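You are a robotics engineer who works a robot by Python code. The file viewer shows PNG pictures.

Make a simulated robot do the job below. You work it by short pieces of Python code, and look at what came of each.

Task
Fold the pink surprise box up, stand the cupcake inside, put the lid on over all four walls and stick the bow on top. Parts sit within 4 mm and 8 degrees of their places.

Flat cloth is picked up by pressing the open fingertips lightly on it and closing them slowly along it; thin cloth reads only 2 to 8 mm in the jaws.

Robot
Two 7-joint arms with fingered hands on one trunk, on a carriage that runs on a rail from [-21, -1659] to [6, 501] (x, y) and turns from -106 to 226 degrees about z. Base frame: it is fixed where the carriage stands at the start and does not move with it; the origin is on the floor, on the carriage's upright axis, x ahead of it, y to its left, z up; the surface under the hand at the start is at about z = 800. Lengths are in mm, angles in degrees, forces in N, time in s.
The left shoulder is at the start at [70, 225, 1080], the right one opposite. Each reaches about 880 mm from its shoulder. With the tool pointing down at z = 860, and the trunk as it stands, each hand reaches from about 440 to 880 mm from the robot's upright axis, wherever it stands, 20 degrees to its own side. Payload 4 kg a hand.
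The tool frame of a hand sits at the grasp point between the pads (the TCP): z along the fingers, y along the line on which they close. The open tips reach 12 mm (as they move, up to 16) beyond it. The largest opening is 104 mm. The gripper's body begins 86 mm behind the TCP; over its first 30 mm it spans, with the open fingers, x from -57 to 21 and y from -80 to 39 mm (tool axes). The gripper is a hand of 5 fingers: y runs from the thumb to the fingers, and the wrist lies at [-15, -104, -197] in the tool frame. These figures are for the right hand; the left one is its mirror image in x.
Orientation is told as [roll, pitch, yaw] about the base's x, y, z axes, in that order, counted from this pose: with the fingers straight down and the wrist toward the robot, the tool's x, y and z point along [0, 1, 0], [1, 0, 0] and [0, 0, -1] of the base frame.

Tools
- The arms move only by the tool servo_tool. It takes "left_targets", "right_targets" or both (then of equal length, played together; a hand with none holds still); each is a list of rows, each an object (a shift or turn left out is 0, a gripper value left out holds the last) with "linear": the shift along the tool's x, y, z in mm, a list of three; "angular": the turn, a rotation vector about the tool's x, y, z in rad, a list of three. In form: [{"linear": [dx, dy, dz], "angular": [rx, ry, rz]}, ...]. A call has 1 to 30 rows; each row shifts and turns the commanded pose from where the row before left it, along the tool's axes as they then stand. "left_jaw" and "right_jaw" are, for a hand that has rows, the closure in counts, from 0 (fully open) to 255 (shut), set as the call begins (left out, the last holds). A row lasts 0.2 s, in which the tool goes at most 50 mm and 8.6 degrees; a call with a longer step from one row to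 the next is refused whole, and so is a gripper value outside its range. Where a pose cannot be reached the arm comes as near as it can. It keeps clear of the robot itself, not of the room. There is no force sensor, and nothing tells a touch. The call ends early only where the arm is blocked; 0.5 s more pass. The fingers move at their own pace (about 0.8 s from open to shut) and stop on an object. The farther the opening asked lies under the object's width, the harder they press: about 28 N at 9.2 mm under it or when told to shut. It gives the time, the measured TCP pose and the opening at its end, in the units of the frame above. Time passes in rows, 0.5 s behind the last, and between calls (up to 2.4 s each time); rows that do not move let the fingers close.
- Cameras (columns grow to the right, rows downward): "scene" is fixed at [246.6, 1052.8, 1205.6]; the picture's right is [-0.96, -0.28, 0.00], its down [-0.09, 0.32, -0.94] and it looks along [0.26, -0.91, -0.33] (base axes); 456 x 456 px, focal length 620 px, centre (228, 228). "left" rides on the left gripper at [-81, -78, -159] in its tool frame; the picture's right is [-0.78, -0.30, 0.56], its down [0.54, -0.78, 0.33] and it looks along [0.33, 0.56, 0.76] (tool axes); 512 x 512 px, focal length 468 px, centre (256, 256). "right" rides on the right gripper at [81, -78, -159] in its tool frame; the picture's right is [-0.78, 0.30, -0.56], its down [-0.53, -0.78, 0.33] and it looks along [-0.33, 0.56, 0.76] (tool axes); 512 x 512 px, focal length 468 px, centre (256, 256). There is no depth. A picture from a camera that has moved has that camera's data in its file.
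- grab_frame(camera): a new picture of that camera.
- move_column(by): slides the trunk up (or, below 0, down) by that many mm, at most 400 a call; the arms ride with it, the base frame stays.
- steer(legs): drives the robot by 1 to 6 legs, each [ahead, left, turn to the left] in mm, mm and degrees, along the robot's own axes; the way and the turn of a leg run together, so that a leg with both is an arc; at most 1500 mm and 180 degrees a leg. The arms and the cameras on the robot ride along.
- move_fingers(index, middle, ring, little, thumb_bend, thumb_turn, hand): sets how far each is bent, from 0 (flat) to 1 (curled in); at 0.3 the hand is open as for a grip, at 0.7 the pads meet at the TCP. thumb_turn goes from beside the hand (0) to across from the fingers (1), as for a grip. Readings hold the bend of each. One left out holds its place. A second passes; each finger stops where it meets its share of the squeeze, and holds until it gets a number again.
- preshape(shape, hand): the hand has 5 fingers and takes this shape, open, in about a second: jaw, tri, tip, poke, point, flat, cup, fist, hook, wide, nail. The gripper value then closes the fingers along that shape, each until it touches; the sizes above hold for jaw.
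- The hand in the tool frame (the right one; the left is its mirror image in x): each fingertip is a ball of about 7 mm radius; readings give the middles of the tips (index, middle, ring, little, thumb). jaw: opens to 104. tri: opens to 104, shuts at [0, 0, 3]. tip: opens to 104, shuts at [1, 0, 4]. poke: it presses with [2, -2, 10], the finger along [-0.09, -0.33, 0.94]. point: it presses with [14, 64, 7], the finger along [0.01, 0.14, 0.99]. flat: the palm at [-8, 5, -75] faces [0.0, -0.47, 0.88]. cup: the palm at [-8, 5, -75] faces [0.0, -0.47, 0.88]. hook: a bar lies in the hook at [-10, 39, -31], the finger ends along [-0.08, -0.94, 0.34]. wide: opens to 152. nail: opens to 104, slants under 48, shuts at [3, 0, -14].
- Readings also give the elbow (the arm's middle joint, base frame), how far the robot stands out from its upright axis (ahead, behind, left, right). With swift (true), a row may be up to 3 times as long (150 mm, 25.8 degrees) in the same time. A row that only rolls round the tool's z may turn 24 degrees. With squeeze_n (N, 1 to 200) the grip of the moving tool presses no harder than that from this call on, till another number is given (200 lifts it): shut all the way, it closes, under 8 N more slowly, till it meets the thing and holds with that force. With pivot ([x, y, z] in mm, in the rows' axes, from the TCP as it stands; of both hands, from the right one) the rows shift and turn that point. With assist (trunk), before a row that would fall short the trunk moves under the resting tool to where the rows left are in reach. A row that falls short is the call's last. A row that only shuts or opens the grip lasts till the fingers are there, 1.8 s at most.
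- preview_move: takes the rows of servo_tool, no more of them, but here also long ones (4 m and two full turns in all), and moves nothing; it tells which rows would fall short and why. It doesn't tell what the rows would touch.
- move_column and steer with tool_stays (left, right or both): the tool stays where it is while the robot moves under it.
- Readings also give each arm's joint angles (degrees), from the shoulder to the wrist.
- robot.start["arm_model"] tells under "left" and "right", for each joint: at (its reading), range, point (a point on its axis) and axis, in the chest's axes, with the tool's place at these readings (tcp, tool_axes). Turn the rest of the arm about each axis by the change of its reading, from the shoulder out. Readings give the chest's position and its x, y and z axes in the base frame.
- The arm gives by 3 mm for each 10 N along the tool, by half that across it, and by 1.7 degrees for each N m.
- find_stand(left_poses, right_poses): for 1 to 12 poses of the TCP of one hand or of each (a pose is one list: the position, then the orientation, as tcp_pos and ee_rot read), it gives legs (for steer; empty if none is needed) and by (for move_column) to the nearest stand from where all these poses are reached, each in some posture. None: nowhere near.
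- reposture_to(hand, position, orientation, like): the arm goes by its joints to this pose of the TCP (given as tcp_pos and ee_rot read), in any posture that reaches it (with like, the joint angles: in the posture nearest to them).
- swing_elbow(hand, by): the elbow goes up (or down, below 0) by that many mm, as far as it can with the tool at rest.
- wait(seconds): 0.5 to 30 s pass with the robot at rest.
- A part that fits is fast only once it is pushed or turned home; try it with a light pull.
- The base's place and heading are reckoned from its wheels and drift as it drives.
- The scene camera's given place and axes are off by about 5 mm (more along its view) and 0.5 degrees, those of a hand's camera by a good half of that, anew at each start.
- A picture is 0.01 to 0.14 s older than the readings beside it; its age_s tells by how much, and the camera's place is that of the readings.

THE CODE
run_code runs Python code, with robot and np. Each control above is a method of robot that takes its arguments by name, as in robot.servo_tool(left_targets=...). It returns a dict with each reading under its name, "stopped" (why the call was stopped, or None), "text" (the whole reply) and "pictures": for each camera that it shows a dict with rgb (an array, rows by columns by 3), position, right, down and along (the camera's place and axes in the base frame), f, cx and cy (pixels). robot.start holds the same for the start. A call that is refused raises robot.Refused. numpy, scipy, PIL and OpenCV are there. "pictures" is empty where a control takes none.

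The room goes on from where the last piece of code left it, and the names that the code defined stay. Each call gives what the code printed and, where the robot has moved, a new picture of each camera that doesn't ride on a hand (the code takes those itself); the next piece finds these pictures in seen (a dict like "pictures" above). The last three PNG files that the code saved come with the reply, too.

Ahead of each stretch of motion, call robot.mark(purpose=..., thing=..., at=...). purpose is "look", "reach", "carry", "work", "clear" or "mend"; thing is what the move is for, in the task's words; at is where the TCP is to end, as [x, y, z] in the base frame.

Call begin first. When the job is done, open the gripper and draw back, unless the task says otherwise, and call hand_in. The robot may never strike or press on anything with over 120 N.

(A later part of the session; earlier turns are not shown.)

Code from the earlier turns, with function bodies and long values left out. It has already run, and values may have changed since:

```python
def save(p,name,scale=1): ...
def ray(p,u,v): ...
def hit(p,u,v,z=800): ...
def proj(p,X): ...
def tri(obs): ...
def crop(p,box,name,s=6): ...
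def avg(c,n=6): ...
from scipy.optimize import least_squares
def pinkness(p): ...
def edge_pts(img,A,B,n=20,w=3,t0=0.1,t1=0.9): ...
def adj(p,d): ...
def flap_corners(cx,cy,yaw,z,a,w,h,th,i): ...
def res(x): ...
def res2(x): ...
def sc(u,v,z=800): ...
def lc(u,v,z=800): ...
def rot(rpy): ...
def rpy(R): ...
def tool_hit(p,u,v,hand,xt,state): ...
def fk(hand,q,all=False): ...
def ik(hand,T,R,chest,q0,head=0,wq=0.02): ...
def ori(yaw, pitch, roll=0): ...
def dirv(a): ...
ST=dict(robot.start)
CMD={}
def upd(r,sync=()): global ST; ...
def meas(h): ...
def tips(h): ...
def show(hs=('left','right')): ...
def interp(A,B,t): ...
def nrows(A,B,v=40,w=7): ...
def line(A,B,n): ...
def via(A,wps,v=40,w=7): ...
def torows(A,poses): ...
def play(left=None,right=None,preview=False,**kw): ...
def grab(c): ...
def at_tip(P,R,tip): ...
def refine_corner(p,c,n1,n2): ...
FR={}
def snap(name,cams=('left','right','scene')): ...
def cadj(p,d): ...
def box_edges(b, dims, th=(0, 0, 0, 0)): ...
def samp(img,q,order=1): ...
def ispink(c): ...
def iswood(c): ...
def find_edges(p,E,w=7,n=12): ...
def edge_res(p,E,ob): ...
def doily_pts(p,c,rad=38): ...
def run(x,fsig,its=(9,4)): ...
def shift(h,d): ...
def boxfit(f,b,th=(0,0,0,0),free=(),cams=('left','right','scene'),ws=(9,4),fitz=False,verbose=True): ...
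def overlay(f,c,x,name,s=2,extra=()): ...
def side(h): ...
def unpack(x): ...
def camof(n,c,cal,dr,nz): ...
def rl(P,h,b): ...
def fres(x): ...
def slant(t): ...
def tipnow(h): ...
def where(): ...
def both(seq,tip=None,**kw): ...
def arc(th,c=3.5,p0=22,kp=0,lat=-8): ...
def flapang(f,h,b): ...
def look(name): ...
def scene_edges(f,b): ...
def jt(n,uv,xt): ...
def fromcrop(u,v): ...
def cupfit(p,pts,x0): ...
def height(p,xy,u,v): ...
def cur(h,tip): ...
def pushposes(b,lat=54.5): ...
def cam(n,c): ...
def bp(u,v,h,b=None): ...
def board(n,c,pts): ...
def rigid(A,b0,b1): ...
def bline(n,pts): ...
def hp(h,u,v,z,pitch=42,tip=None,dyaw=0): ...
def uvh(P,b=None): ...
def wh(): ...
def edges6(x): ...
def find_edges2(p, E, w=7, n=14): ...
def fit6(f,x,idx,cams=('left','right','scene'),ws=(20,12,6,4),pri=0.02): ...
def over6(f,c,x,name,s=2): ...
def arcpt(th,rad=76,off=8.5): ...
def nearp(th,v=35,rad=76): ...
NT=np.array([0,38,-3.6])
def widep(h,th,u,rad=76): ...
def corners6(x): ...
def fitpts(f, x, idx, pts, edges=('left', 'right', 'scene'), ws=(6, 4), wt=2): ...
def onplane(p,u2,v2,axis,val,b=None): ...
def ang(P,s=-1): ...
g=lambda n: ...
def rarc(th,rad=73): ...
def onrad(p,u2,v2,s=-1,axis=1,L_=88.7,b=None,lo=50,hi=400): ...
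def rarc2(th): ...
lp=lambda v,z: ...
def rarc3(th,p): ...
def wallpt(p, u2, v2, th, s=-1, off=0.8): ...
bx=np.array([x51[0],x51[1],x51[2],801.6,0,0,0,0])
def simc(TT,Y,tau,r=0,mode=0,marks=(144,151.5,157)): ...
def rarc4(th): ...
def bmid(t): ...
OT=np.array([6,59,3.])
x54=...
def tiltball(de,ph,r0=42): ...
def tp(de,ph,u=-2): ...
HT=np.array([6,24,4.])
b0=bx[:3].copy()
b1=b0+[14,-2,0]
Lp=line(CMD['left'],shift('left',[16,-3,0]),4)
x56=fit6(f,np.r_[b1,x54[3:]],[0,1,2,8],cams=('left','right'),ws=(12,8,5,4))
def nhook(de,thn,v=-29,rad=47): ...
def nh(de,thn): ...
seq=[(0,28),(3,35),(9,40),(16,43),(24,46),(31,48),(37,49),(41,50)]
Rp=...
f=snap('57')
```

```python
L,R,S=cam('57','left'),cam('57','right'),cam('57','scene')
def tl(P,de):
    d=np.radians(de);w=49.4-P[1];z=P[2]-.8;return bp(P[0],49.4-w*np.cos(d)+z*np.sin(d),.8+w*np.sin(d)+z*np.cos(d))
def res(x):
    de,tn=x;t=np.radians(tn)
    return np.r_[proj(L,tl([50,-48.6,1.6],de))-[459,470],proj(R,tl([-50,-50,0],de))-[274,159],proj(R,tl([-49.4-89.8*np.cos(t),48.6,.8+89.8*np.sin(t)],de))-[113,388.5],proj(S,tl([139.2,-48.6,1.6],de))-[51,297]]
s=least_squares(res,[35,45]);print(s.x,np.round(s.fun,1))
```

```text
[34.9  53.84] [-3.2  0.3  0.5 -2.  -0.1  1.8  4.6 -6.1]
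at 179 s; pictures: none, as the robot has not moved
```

```python
Rp=[nh(43,51),nh(45,52)]+[nh(46,52)]*11+[nh(*s) for s in[(41,50),(33,48),(24,46),(15,43),(7,39),(1,32)]]+[hp('right',-95,-36,11.5,50,tip=HT,dyaw=20),hp('right',-94,-58,12,50,tip=HT,dyaw=20),hp('right',-90,-80,20,50,tip=HT,dyaw=20)]
r=play(right=Rp);wh()
f=snap('58');x58=fit6(f,np.r_[x56[:8],31,89.7],[0,1,2,8],cams=('left','right'),ws=(12,8,5,4))
over6(f,'left',x58,'a.png');over6(f,'right',x58,'b.png')
```

```text
left index [ 9.27 66.79  8.97] thumb [110.72  61.03 100.53] err [-2.   1.9  2.5] tool [-1.4 35.3 -4.4]
right index [-89.29 -76.63  24.03] thumb [  2.91 -53.88 110.18] err [-1.6  0.7  0.7] tool [ 9.  20.4  3.2]
[533.2  395.62  13.74 801.5    0.     0.     0.     0.    44.72  89.7 ] {'left': (25, 0.25), 'right': (6, 0.75)}
at 184 s; pictures: scene, a.png, b.png
```

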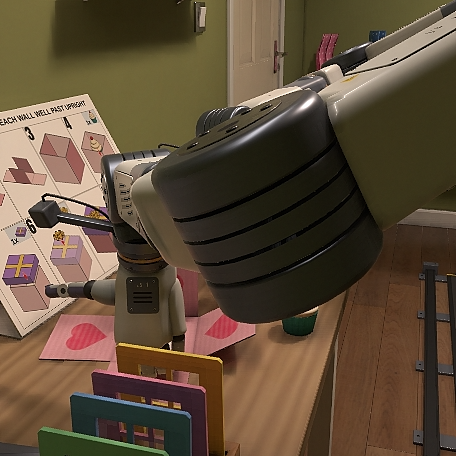

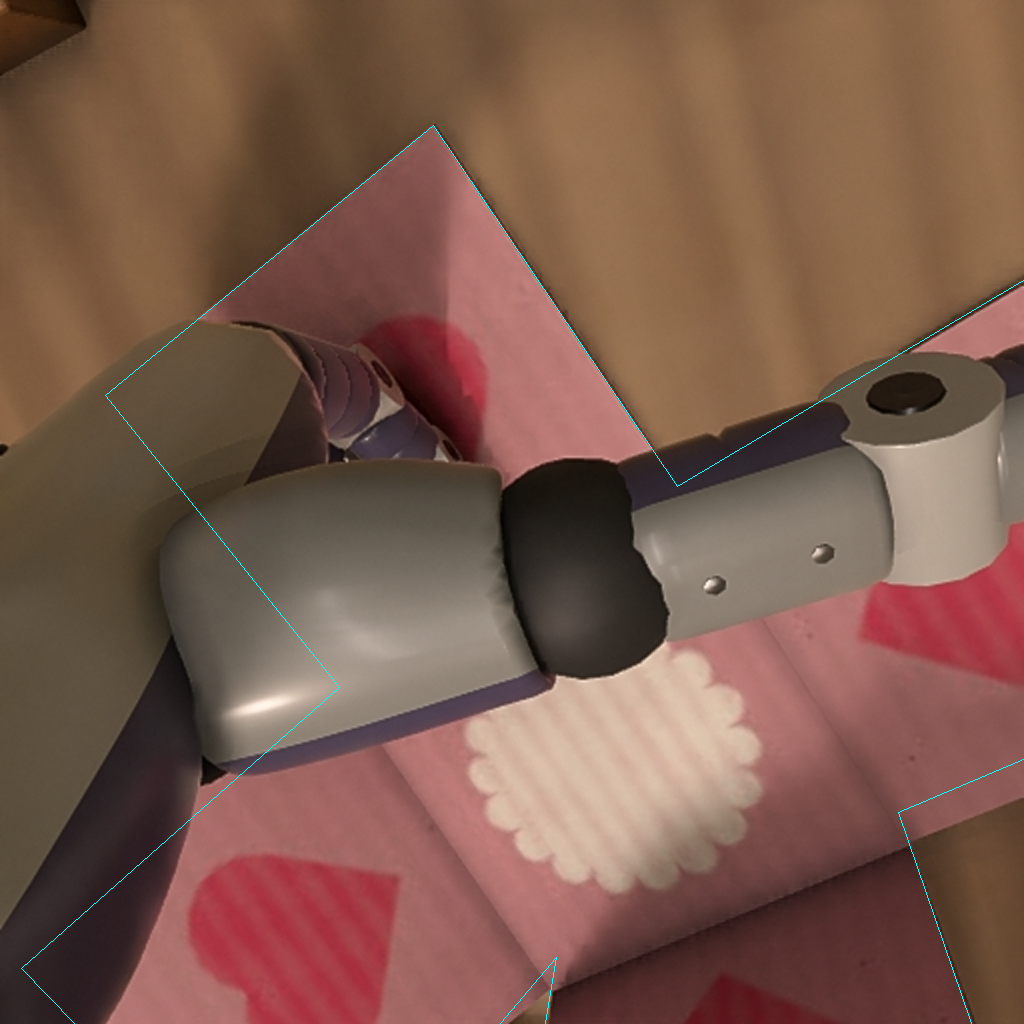

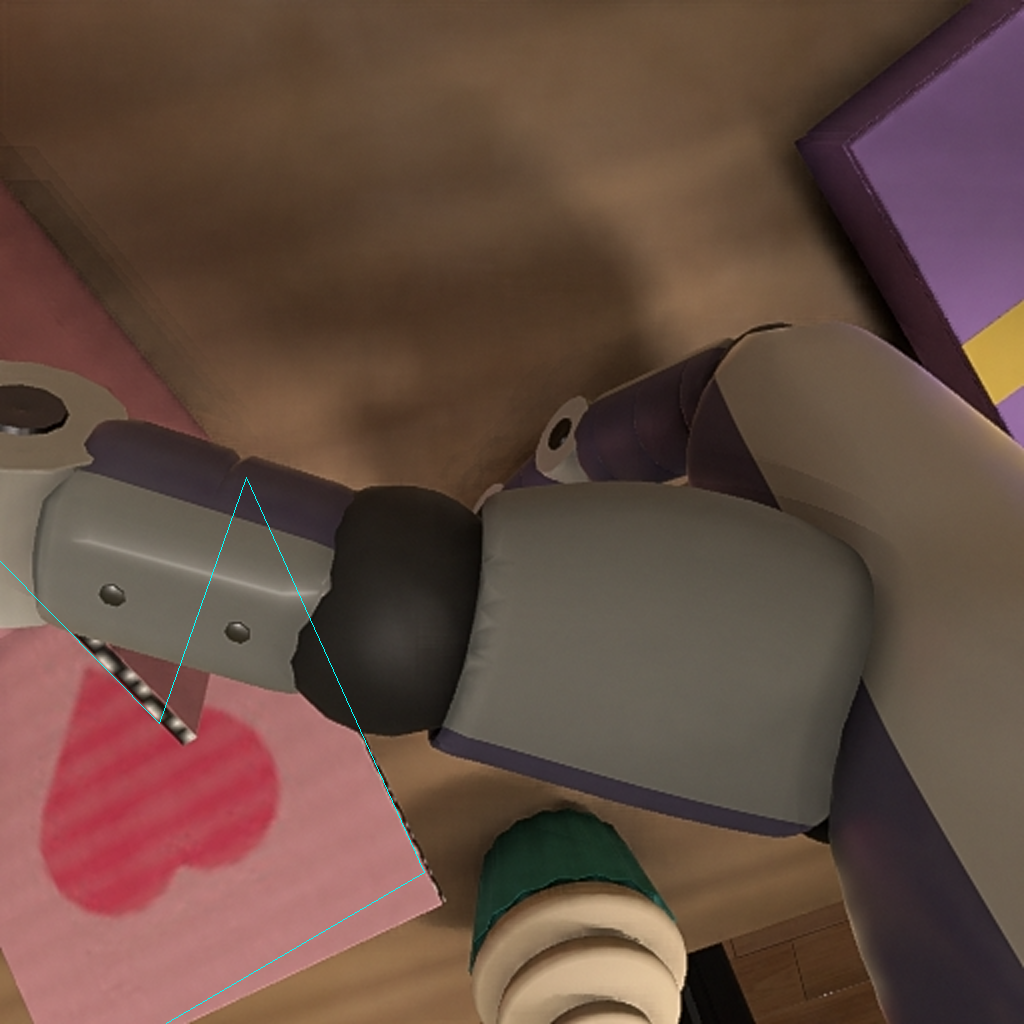

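```python
L,R,S=cam('58','left'),cam('58','right'),cam('58','scene')
def res(x):
    de,tn,tr=x;t=np.radians(tn);w=np.radians(tr)
    return np.r_[proj(L,tl([50,-48.6,1.6],de))-[454.5,422],proj(L,tl([-49,-48.6,1.6],de))-[277,494],proj(R,tl([-49.4-89.8*np.cos(t),-48.6,.8+89.8*np.sin(t)],de))-[221,451],proj(R,tl([-50,-49.4-89*np.cos(w),.8+89*np.sin(w)],de))-[96,371]]
s=least_squares(res,[10,30,89]);print(s.x,np.round(s.fun,1))
print(uvh(tl([-50,-49.4-89*np.cos(np.radians(s.x[2])),.8+89*np.sin(np.radians(s.x[2]))],s.x[0])))
crop(FR['58']['scene'],(30,250,270,380),'a.png',5)
```

```text
[ 6.09 29.97 79.9 ] [-3.1 -0.7 -2.1 -0.4 -0.2 -0.1  0.6  0.9]
[-50.   -55.07 100.06]
at 184 s; pictures: a.png
```

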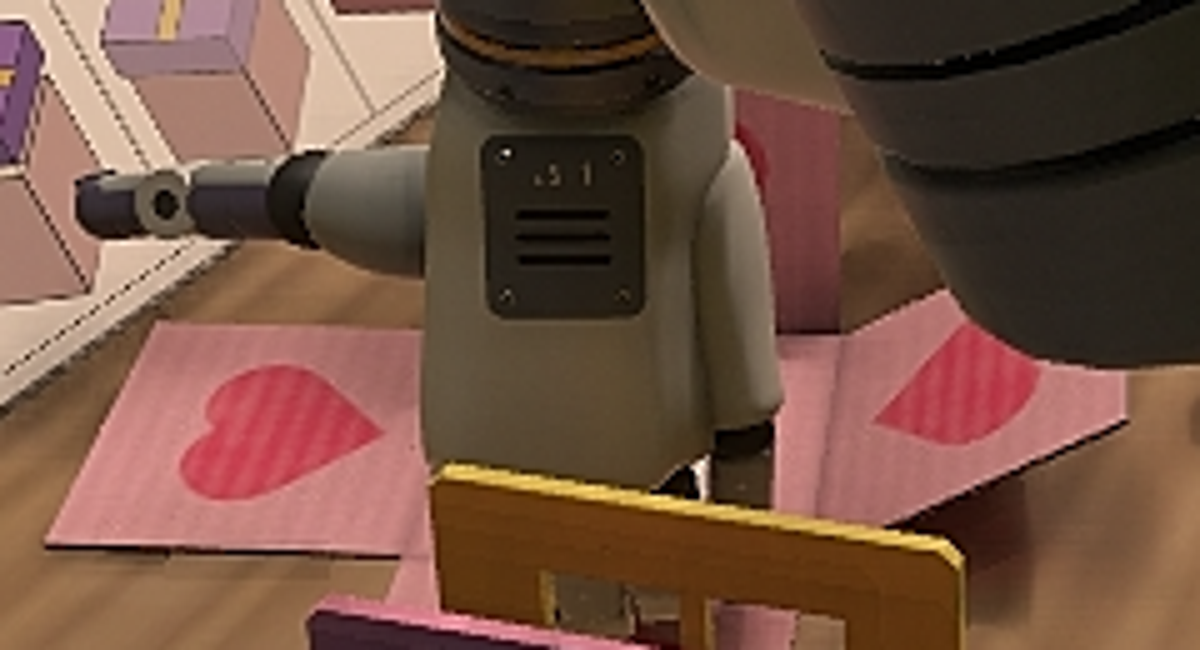

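```python
bx[:3]=x58[:3];b0=bx[:3].copy()
up=[shift('right',[0,3,12]),shift('right',[0,3,32])]
dr=line(CMD['left'],shift('left',[0,-21,0]),3)
bx[:3]=b0+[0,-20,0]
rp=lambda u,v,z,dy=25:hp('right',u,v,z,48,tip=HT,dyaw=dy)
Rp=up+via(up[-1],[rp(-60,-84,62,20),rp(30,-92,62,22),rp(88,-72,52),rp(102,-30,38),rp(100,8,22)],v=36)
lp=lambda v,z,p=47,u=20:hp('left',u,v,z,p)
Lp=[CMD['left']]*2+dr+via(dr[-1],[lp(70,14,47,9),lp(84,30,46,11),lp(125,46,43,16),lp(158,40,41),(*lp(166,22,40),18),(*lp(164,13,40),10)],v=30)
print(len(Lp),len(Rp));play(left=Lp,right=Rp,preview=True)
robot.mark(purpose='reach',thing='left wall of the box',at=[float(v) for v in Lp[-1][0]])
r=play(left=Lp,right=Rp);wh();print([np.round(uvh(t),1) for t in tips('left')])
f=snap('59');x59=np.r_[bx[:3],801.5,0,0,0,16,30,89.7]
over6(f,'left',x59,'a.png');over6(f,'right',x59,'b.png');over6(f,'scene',x59,'c.png')
```

```text
14 13
every row is in reach
left fingertips at the last pose, as now bent (base frame): [[514.0, 539.0, 814.0], [505.0, 521.0, 817.0], [488.0, 523.0, 817.0], [470.0, 536.0, 819.0], [617.0, 543.0, 904.0]]
right fingertips at the last pose, as now bent (base frame): [[630.0, 410.0, 826.0], [628.0, 383.0, 878.0], [619.0, 369.0, 886.0], [612.0, 360.0, 890.0], [707.0, 463.0, 912.0]]
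left index [ 18.88 165.17  13.02] thumb [120.79 143.04 104.77] err [-1.9  1.4 -0.6] tool [-0.7 37.4 -4. ]
right index [101.82  11.5   25.59] thumb [190.5   45.24 111.84] err [-0.1  0.5  0.4] tool [ 9.  20.4  3.2]
[array([ 18.9, 165.2,  13. ]), array([  5.6, 149.8,  15.3]), array([-10. , 153.7,  16.8]), array([-24.7, 171.8,  18.1]), array([120.8, 143. , 104.8])]
at 188 s; pictures: scene, a.png, b.png, c.png
```

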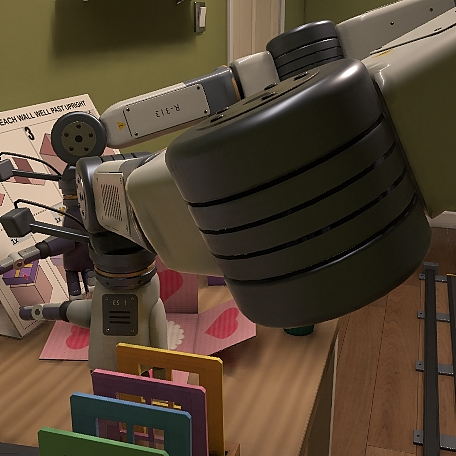

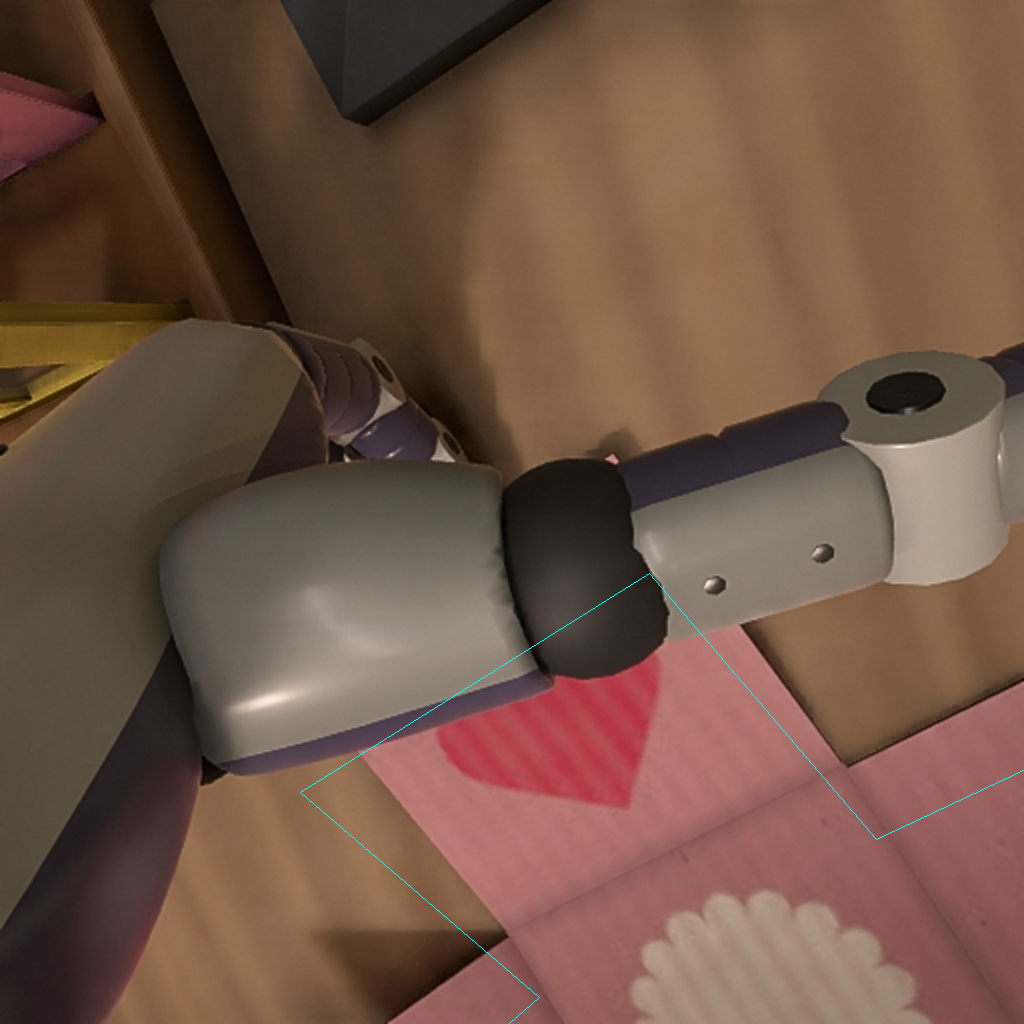

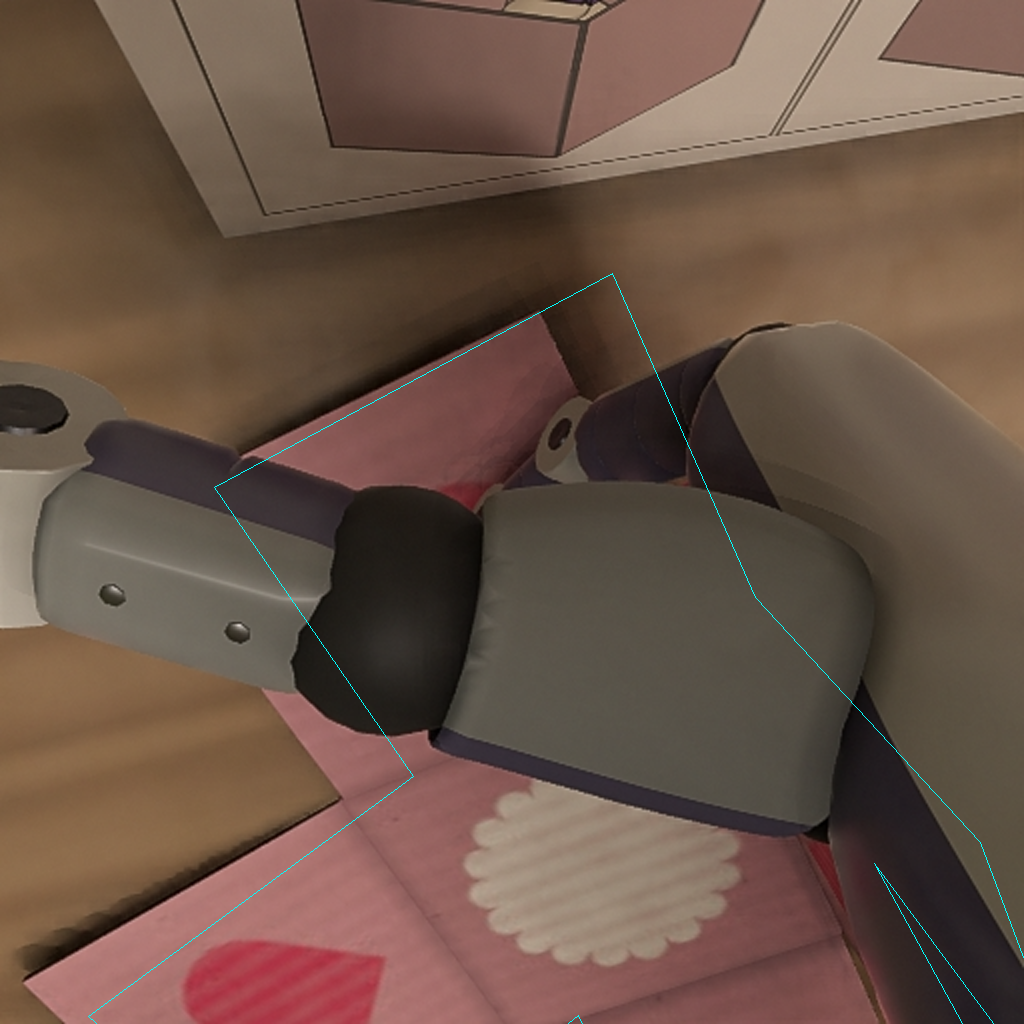

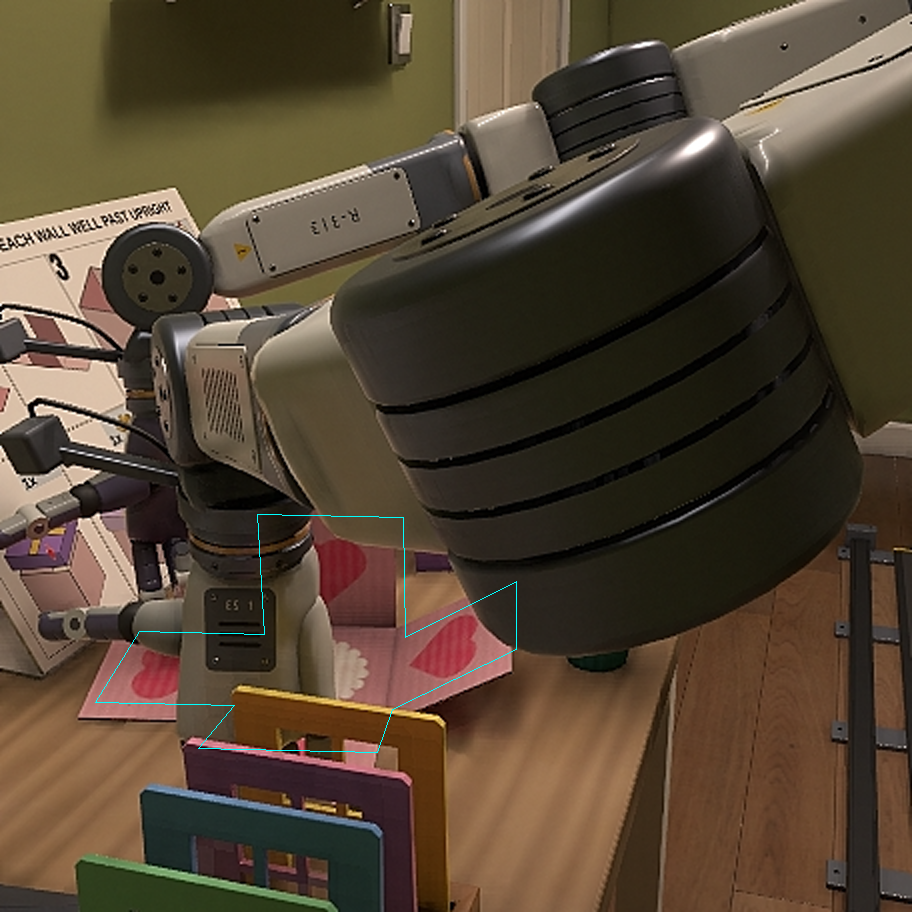

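```python
x0=np.r_[533,395,13.7,804,-6,0,0,14,30,89.7]
x59=fitpts(FR['59'],x0,[0,1,2,3,4,7,8],[('left',1,0,847,766),('left',1,3,509,935),('left',1,1,612,456),('right',1,0,339,799),('right',1,1,24,981),('right',0,1,540,313),('right',2,3,841,937),('scene',0,2,79,718),('scene',2,1,511,671)],ws=(6,4))
over6(FR['59'],'left',x59,'a.png');over6(FR['59'],'right',x59,'b.png');over6(FR['59'],'scene',x59,'c.png')
bx[:3]=x59[:3];print([np.round(uvh(t),1) for t in tips('left')]);print([np.round(uvh(c),1) for c in corners6(x59)[1]]);wh()
```

```text
[532.5  395.36  13.73 810.73 -11.17   0.     0.    15.    30.26  89.7 ] [ 0.13  1.73  0.6   1.42  1.44 -0.    1.24 -0.11 -0.7   0.07 -2.    1.58
 -1.52 -0.36  0.44 -0.01 -0.65  0.42]
[array([ 14.8, 145.8,  13. ]), array([  1.6, 130.5,  15.3]), array([-14. , 134.4,  16.8]), array([-28.8, 152.4,  18.1]), array([116.7, 123.7, 104.8])]
[array([50. , 47.7,  1.3]), array([ 50. , 138.1,   7.4]), array([-50. , 138.1,   7.4]), array([-50. ,  47.7,   1.3])]
left index [ 14.83 145.83  13.02] thumb [116.75 123.73 104.77] err [-1.9  1.4 -0.6] tool [-0.7 37.4 -4. ]
right index [97.82 -7.81 25.59] thumb [186.49  25.95 111.84] err [-0.1  0.5  0.4] tool [ 9.  20.4  3.2]
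at 188 s; pictures: a.png, b.png, c.png
```

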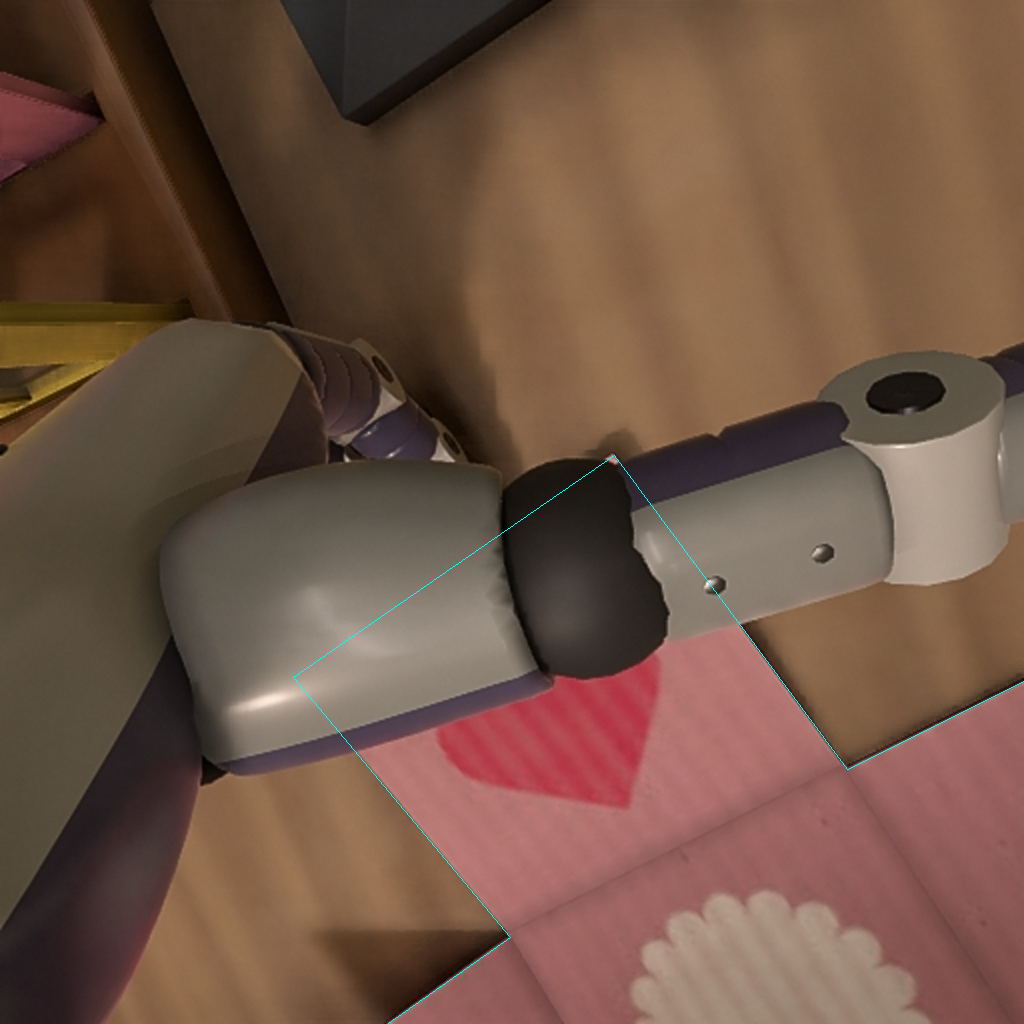

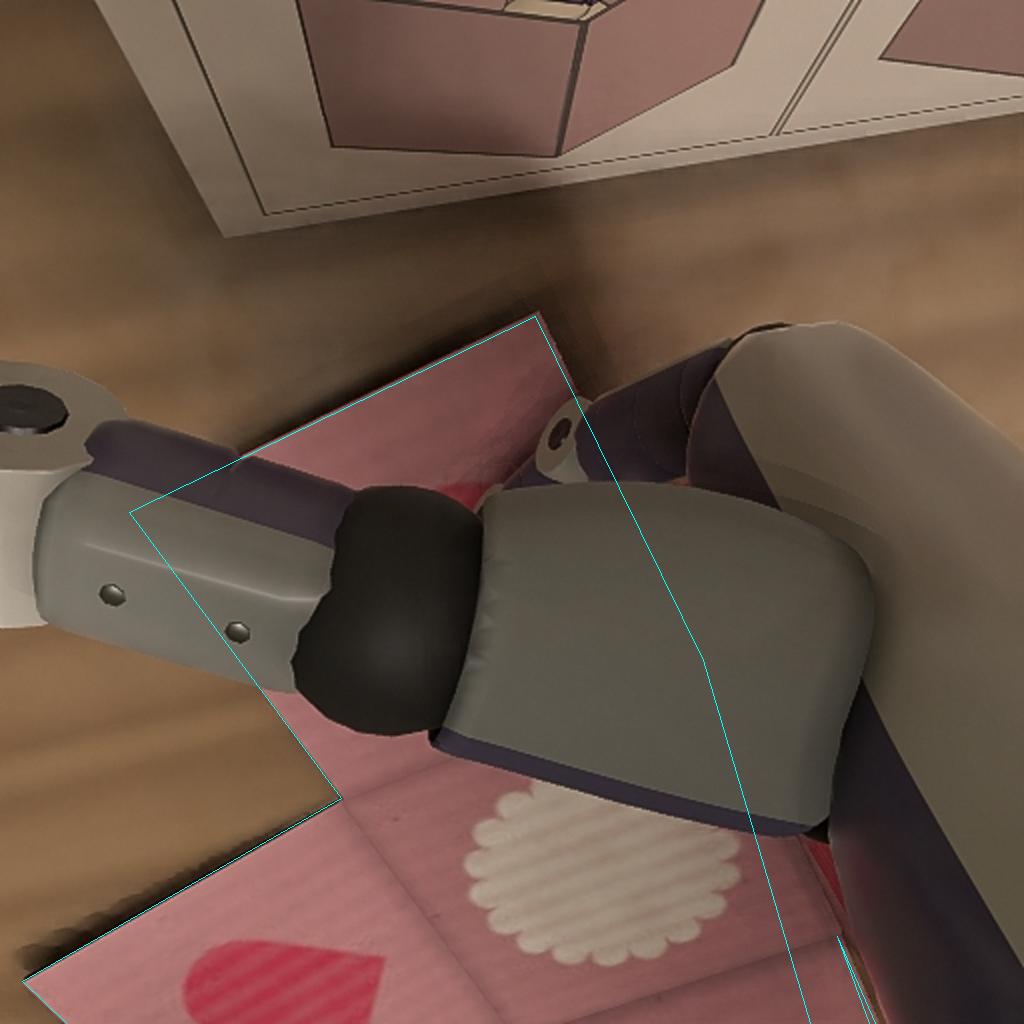

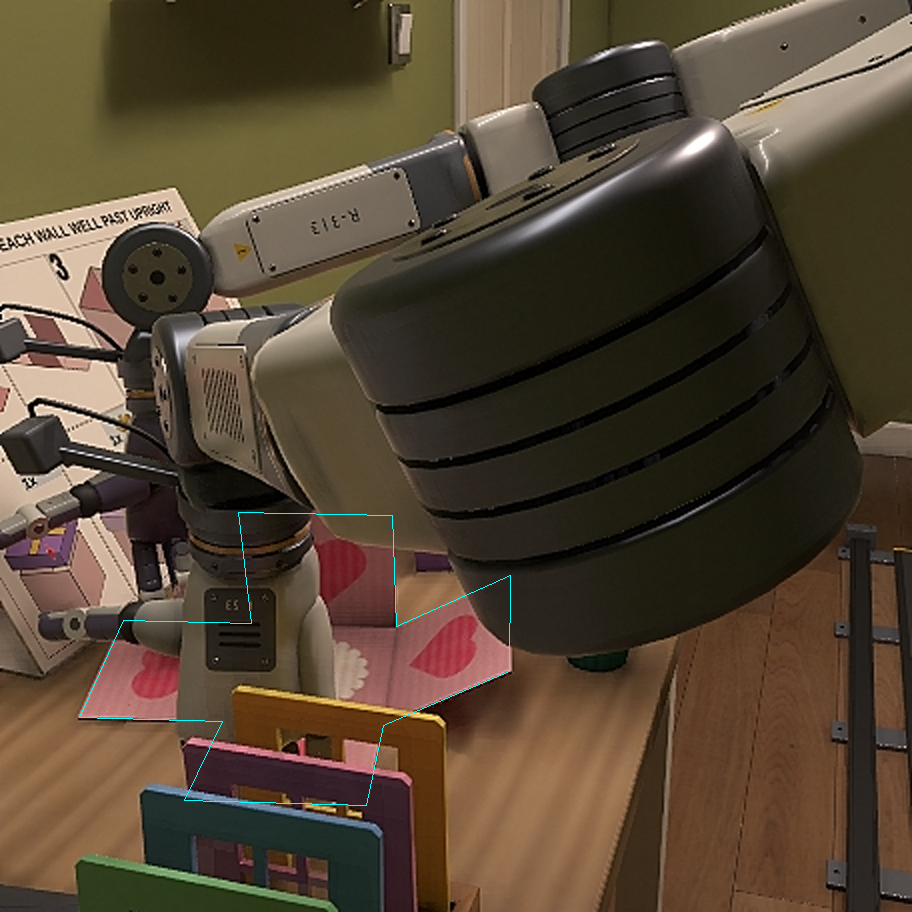

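```python
HT2=np.array([8.,21.5,3.3])
rp=lambda u,v,z,dy=25,p=46:hp('right',u,v,z,p,tip=HT2,dyaw=dy)
L0=CMD['left']
robot.mark(purpose='mend',thing='pink box',at=[float(v) for v in rp(98,-25,5)[0]])
Rp=[rp(98,-2,24),rp(98,5,18),rp(98,8,11),rp(98,8,6.5)]
Lp=[shift('left',[0,0,8]),shift('left',[0,0,20]),shift('left',[0,0,30])]
r=play(left=Lp,right=Rp);wh()
hb=uvh(tips('right')[0])[2];zc=float(np.clip(hb-6,3,7));print(hb,zc)
Rp=[rp(98,8-d,zc) for d in(4,13,23,29)]
r=play(right=Rp);wh()
f=snap('60');x60=np.r_[bp(0,-27,0)[:2],12,801.5,0,0,0,20,30,89.7]
over6(f,'left',x60,'a.png');over6(f,'right',x60,'b.png')
```

```text
left index [ 17.99 144.86  42.92] thumb [119.8  122.87 134.81] err [ 1.2  0.5 -0.7] tool [-0.7 37.4 -4. ]
right index [96.86  6.04 17.22] thumb [182.87  41.39 103.37] err [-1.7 -3.   9.8] tool [ 9.  20.4  3.2]
17.223302576535616 7.0
left index [ 17.82 144.59  42.72] thumb [119.74 122.48 134.47] err [ 1.   0.2 -0.9] tool [-0.7 37.4 -4. ]
right index [ 96.7  -21.48  18.09] thumb [182.82  13.88 104.11] err [-1.9 -1.5 10.2] tool [ 9.  20.4  3.2]
at 191 s; pictures: scene, a.png, b.png
```

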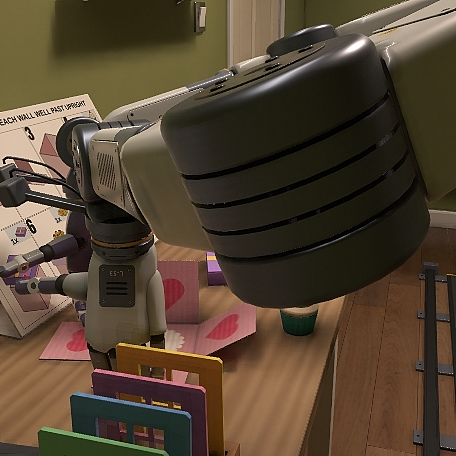

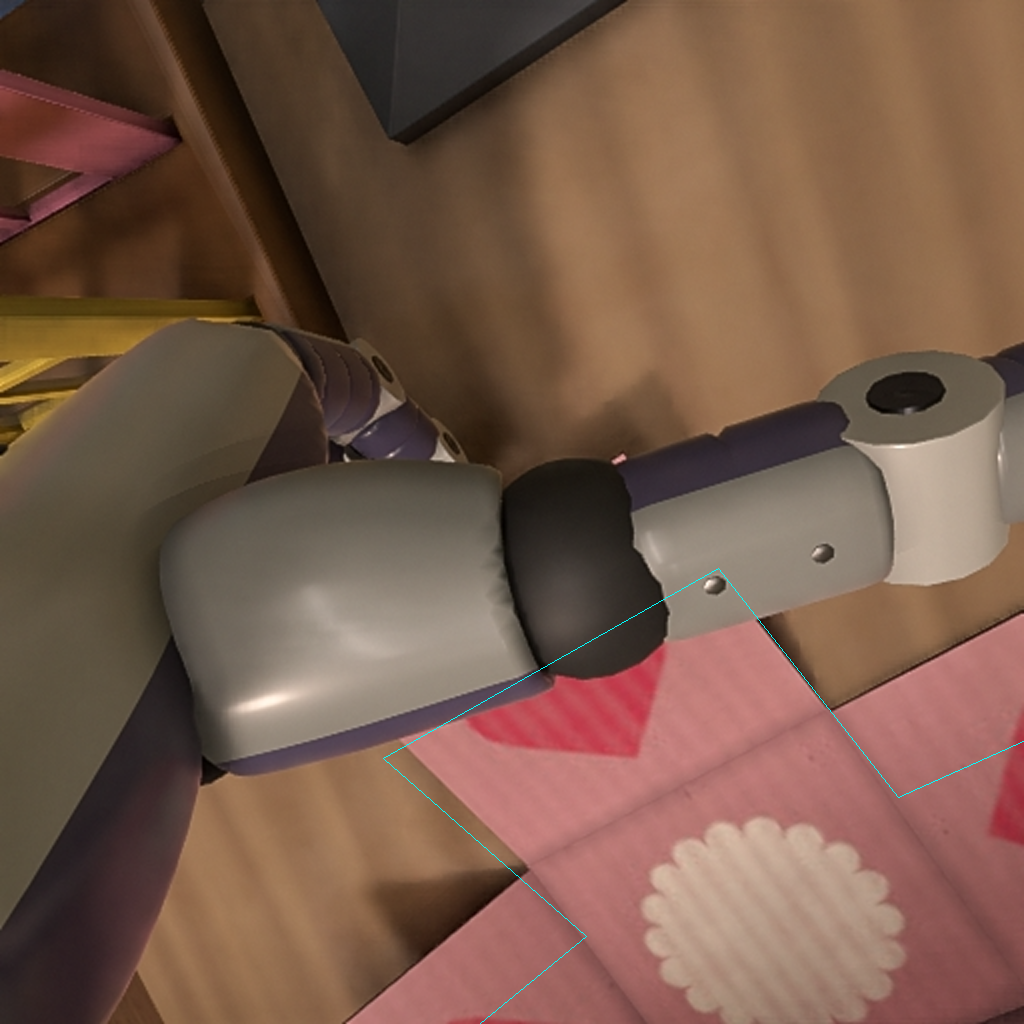

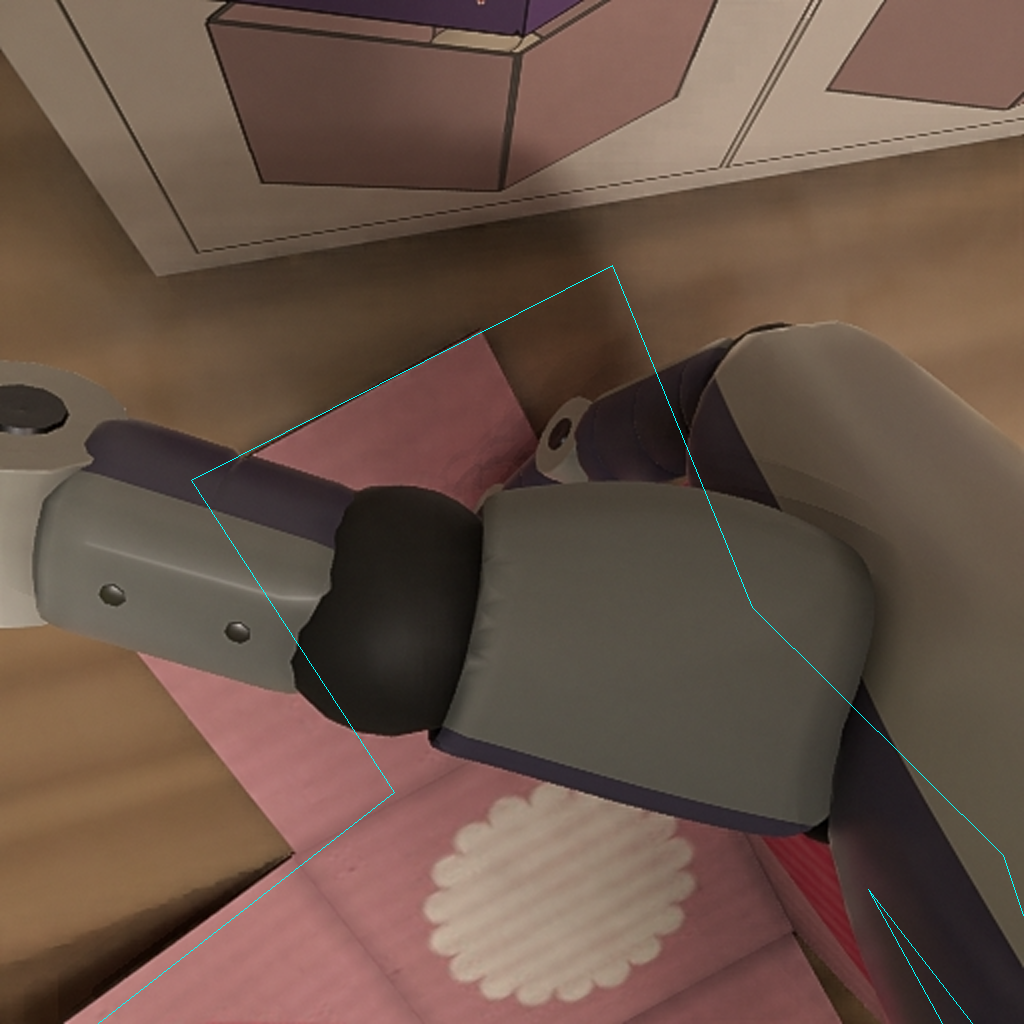

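```python
bx[:3]=x59[:3]
qR=np.array(ST['right_joint angles']);qL=np.array(ST['left_joint angles'])
b2=np.array([538,368,13.7]);b3=np.array([530,395,-76.])
def pose_b(h,b,u,v,z,yaw,p,tip): return at_tip(bp(u,v,z,b),ori(yaw,p),tip)
tests=[('right',rp(98,8,6)),('right',rp(98,-21,6)),('right',pose_b('right',[534,380,-30],105,0,6,-65,46,HT2)),('right',pose_b('right',b3,105,0,6,-76,46,HT2)),('right',pose_b('right',b3,-20,15,40,-76,60,HT2)),
('left',pose_b('left',b2,20,160,10,104,40,NT)),('left',pose_b('left',b2,20,0,40,104,60,NT)),('left',pose_b('left',b2,-110,10,6,104,47,NT)),('left',pose_b('left',b3,-140,18,15,104,42,NT)),('left',pose_b('left',b3,0,18,40,104,60,NT))]
for cz in(1248,1190,1150):
    print(cz)
    for h,P in tests:
        q,e,el=ik(h,P[0],P[1],np.array([3.8,323.3,cz]),qR+[0,10,0,20,0,0,0] if h=='right' else qL);print(' ',h,np.round(q),round(e,1),np.round(el))
```

```text
1248
  right [  69.  -20.  -85.    8.  -96.   73. -102.] 2.3 [ 367.  233. 1138.]
  right [  69.  -15.  -84.   14.  -97.   75. -101.] 0.1 [ 377.  203. 1134.]
  right [  67.    8.  -84.   49. -100.   74.  -75.] 0.0 [ 386.   71. 1116.]
  right [  62.   23.  -83.   79. -108.   74.  -49.] 0.0 [ 357.  -18. 1098.]
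  right [  61.   13.  -80.   74. -101.   69.  -48.] 0.0 [ 368.   40. 1086.]
  left [  61.   45.  -84.   96. -111.   75.  -24.] 0.0 [ 297.  775. 1126.]
  left [  59.   33.  -78.   91. -107.   63.  -22.] 0.0 [ 329.  718. 1099.]
  left [  54.   30.  -86.  108. -124.   77.    2.] 0.0 [ 322.  700. 1071.]
  left [  60.   48.  -83.   98. -110.   73.  -25.] 0.0 [ 286.  787. 1130.]
  left [  58.   38.  -78.   94. -107.   62.  -23.] 0.0 [ 315.  740. 1103.]
1190
  right [ 73. -10. -84.  29. -97.  80. -90.] 0.0 [ 391.  179. 1096.]
  right [ 73.  -6. -84.  33. -97.  80. -90.] 0.0 [ 396.  153. 1094.]
  right [ 71.  11. -83.  57. -99.  79. -70.] 0.0 [ 394.   53. 1083.]
  right [  66.   25.  -82.   85. -104.   80.  -46.] 0.0 [ 364.  -29. 1066.]
  right [ 65.  15. -78.  80. -99.  74. -44.] 0.0 [ 379.   31. 1054.]
  left [  66.   47.  -82.  101. -107.   81.  -22.] 0.0 [ 299.  785. 1092.]
  left [  64.   35.  -76.   96. -104.   69.  -19.] 0.0 [ 336.  726. 1065.]
  left [  60.   31.  -83.  114. -118.   82.    5.] 0.0 [ 337.  705. 1040.]
  left [  65.   50.  -81.  103. -106.   79.  -23.] 0.0 [ 287.  797. 1095.]
  left [  63.   39.  -76.   99. -103.   68.  -20.] 0.0 [ 321.  749. 1069.]
1150
  right [ 76.  -8. -83.  36. -96.  84. -86.] 0.0 [ 399.  163. 1073.]
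  right [ 76.  -4. -83.  39. -96.  84. -87.] 0.0 [ 403.  139. 1072.]
  right [ 74.  12. -82.  60. -97.  83. -68.] 0.0 [ 398.   44. 1061.]
  right [  70.   26.  -81.   87. -102.   83.  -45.] 0.0 [ 370.  -34. 1046.]
  right [ 69.  15. -77.  82. -96.  77. -42.] 0.0 [ 386.   27. 1034.]
  left [  69.   48.  -80.  104. -104.   85.  -21.] 0.0 [ 300.  789. 1068.]
  left [  67.   35.  -74.   98. -102.   72.  -17.] 0.0 [ 342.  729. 1042.]
  left [  64.   31.  -82.  117. -113.   85.    7.] 0.0 [ 347.  706. 1022.]
  left [  69.   51.  -79.  106. -102.   83.  -22.] 0.0 [ 288.  801. 1070.]
  left [  66.   40.  -74.  101. -100.   72.  -18.] 0.0 [ 326.  752. 1046.]
at 191 s; pictures: none, as the robot has not moved
```

```python
robot.mark(purpose='reach',thing='far flap of the box',at=[float(v) for v in rp(98,8,6)[0]])
r=upd(robot.move_column(by=-85,tool_stays='both'),sync=('left','right'));print(ST['chest position'],ST['right_joint angles']);wh()
Rp=[rp(98,-10,19),rp(98,2,17),rp(98,8,12),rp(98,8,7)]
r=play(right=Rp);wh();print(ST['right_joint angles'],r['text'][:200])
```

```text
[3.0, 323.5, 1163.9] [75.4, -3.5, -81.0, 39.3, -97.8, 84.5, -87.2]
left index [ 17.72 144.61  43.02] thumb [119.54 122.62 134.91] err [0. 0. 0.] tool [-0.7 37.4 -4. ]
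right index [ 97.03 -21.76  17.98] thumb [183.2   13.76 103.89] err [0. 0. 0.] tool [ 9.  20.4  3.2]
left index [ 17.5  144.56  42.62] thumb [119.32 122.57 134.51] err [-0.2 -0.  -0.4] tool [-0.7 37.4 -4. ]
right index [99.26  8.57 11.16] thumb [185.27  43.72  95.79] err [ 0.5 -0.8  2. ] tool [ 9.3 19.3  2.5]
[74.9, -9.1, -81.6, 33.0, -98.1, 83.0, -87.9] time_s: 194.2
left_tcp_pos: [521.8, 509.5, 863.7]
left_ee_rot: [-0.2, 40.2, 103.5]
left_finger_gap: 123.4
left_shape: fingers
left_bend: [0.5, 0.57, 0.56, 0.47, 0.34, 0.15]
left_fingertips: [[-0.7, 37
at 194 s; pictures: scene
```

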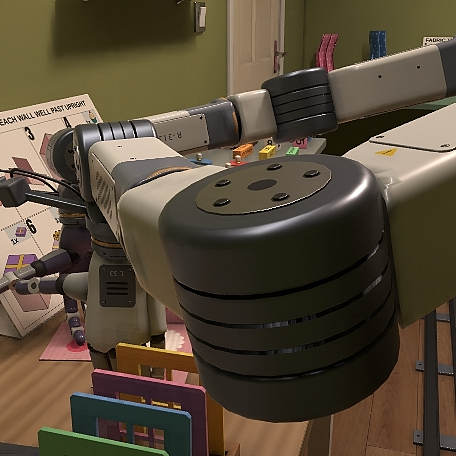

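```python
robot.mark(purpose='carry',thing='pink box',at=[float(v) for v in rp(96,-21,4.5)[0]])
Rp=[rp(98,8,4.5)]+[rp(98-d*.1,8-d,4.5) for d in(4,13,23,29)]
r=play(right=Rp);wh()
f=snap('61');x61=np.r_[bp(-2,-27,0)[:2],12,801.5,0,0,0,20,30,89.7]
over6(f,'left',x61,'a.png');over6(f,'right',x61,'b.png')
```

```text
left index [ 15.56 144.62  43.12] thumb [117.38 122.64 135.01] err [-2.2  0.   0.1] tool [-0.7 37.4 -4. ]
right index [ 94.03 -20.69   9.93] thumb [181.64  13.59  92.37] err [-0.1 -1.8  0.8] tool [ 8.  16.6  1.8]
at 196 s; pictures: scene, a.png, b.png
```

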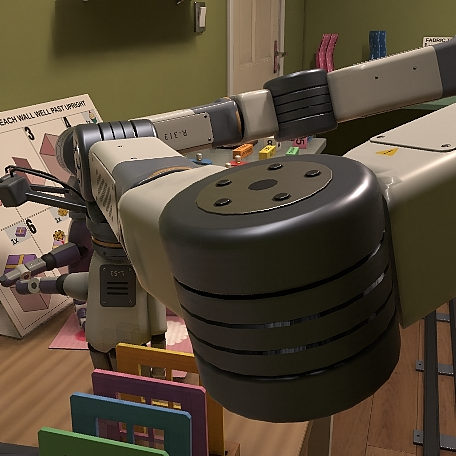

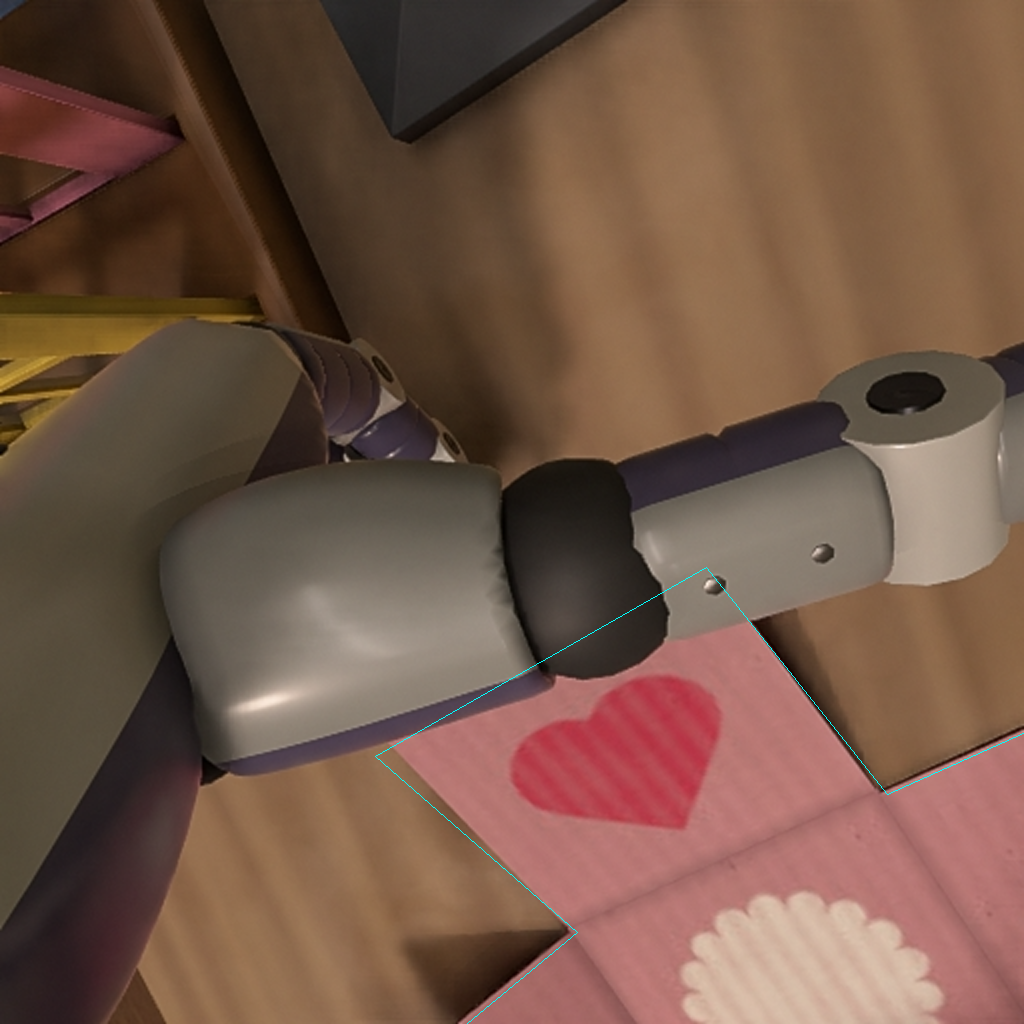

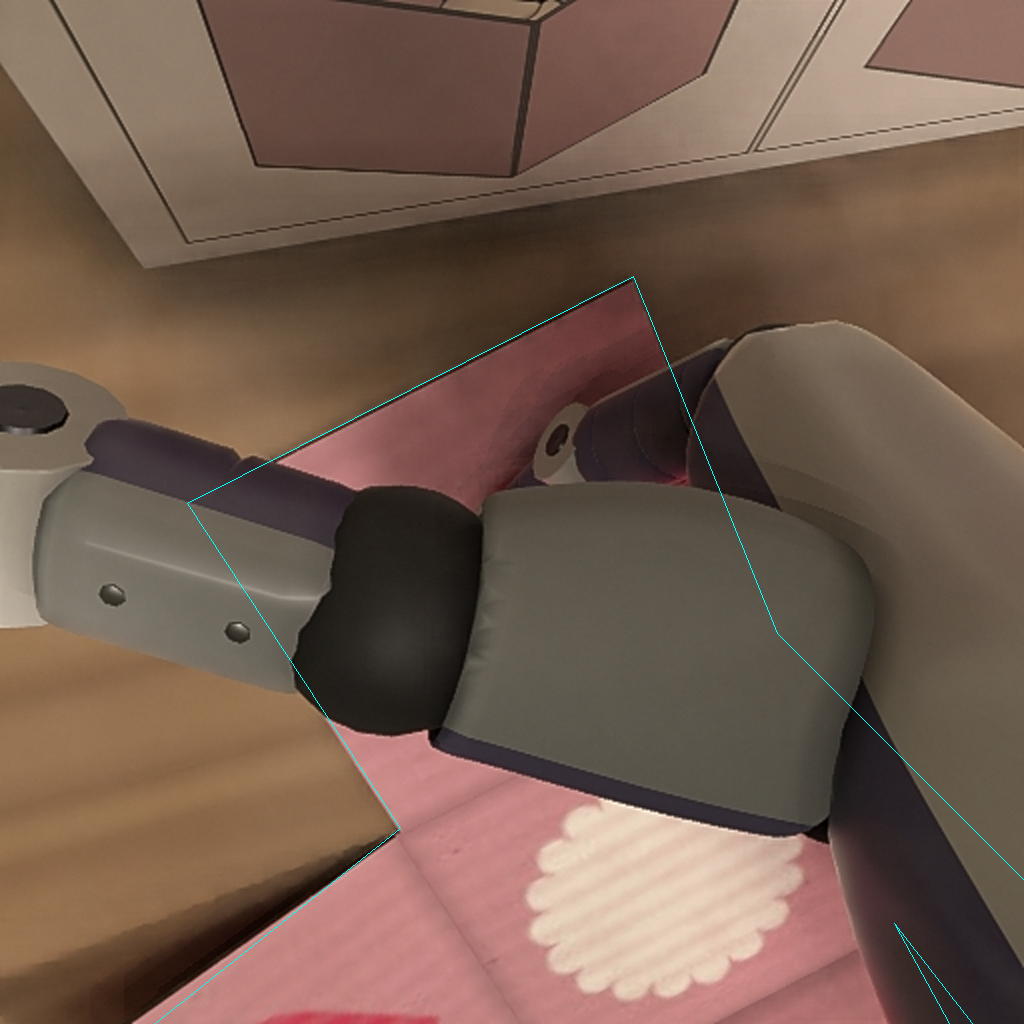

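```python
x61=fit6(FR['61'],x61,[0,1,2,7],cams=('left','right'),ws=(10,6,4));bx[:3]=x61[:3];wh()
MT=np.array([12.5,24.,3.8])
def larc(th,u=8,rad=None,p=None):
    rad=72-8*np.clip((th-110)/45,0,1) if rad is None else rad
    p=41+19*np.clip((th-20)/80,0,1) if p is None else p
    r_,z=arcpt(th,rad,8.5);return hp('left',u,r_-.6,z-.7,p,tip=MT)
Lp=[hp('left',8,152,30,40,tip=MT),hp('left',8,150,18,40,tip=MT),hp('left',8,141,13.5,40,tip=MT),hp('left',8,127,14,40,tip=MT)]+[larc(t) for t in(22,33,45,58,71,84,97,110,122,134,144,152,156.5)]
print([np.round(uvh(t),1) for t in tips('left')])
play(left=Lp,preview=True)
```

```text
[535.82 369.31  12.03 801.5    0.     0.     0.    14.43  30.    89.7 ] {'left': (34, 0.41), 'right': (24, 0.59)}
left index [ 13.46 171.2   43.12] thumb [115.88 152.23 135.01] err [-2.2 -0.1  0.1] tool [-0.7 37.4 -4. ]
right index [96.78  8.27  9.93] thumb [183.34  45.12  92.37] err [-0.  -1.8  0.8] tool [ 8.  16.6  1.8]
[array([ 13.5, 171.2,  43.1]), array([  0.7, 155.5,  45.3]), array([-15. , 158.9,  46.9]), array([-30.3, 176.4,  48.2]), array([115.9, 152.2, 135. ])]
every row is in reach
left fingertips at the last pose, as now bent (base frame): [[554.0, 381.0, 826.0], [544.0, 366.0, 833.0], [527.0, 367.0, 834.0], [509.0, 380.0, 829.0], [652.0, 413.0, 919.0]]
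at 196 s; pictures: scene
```

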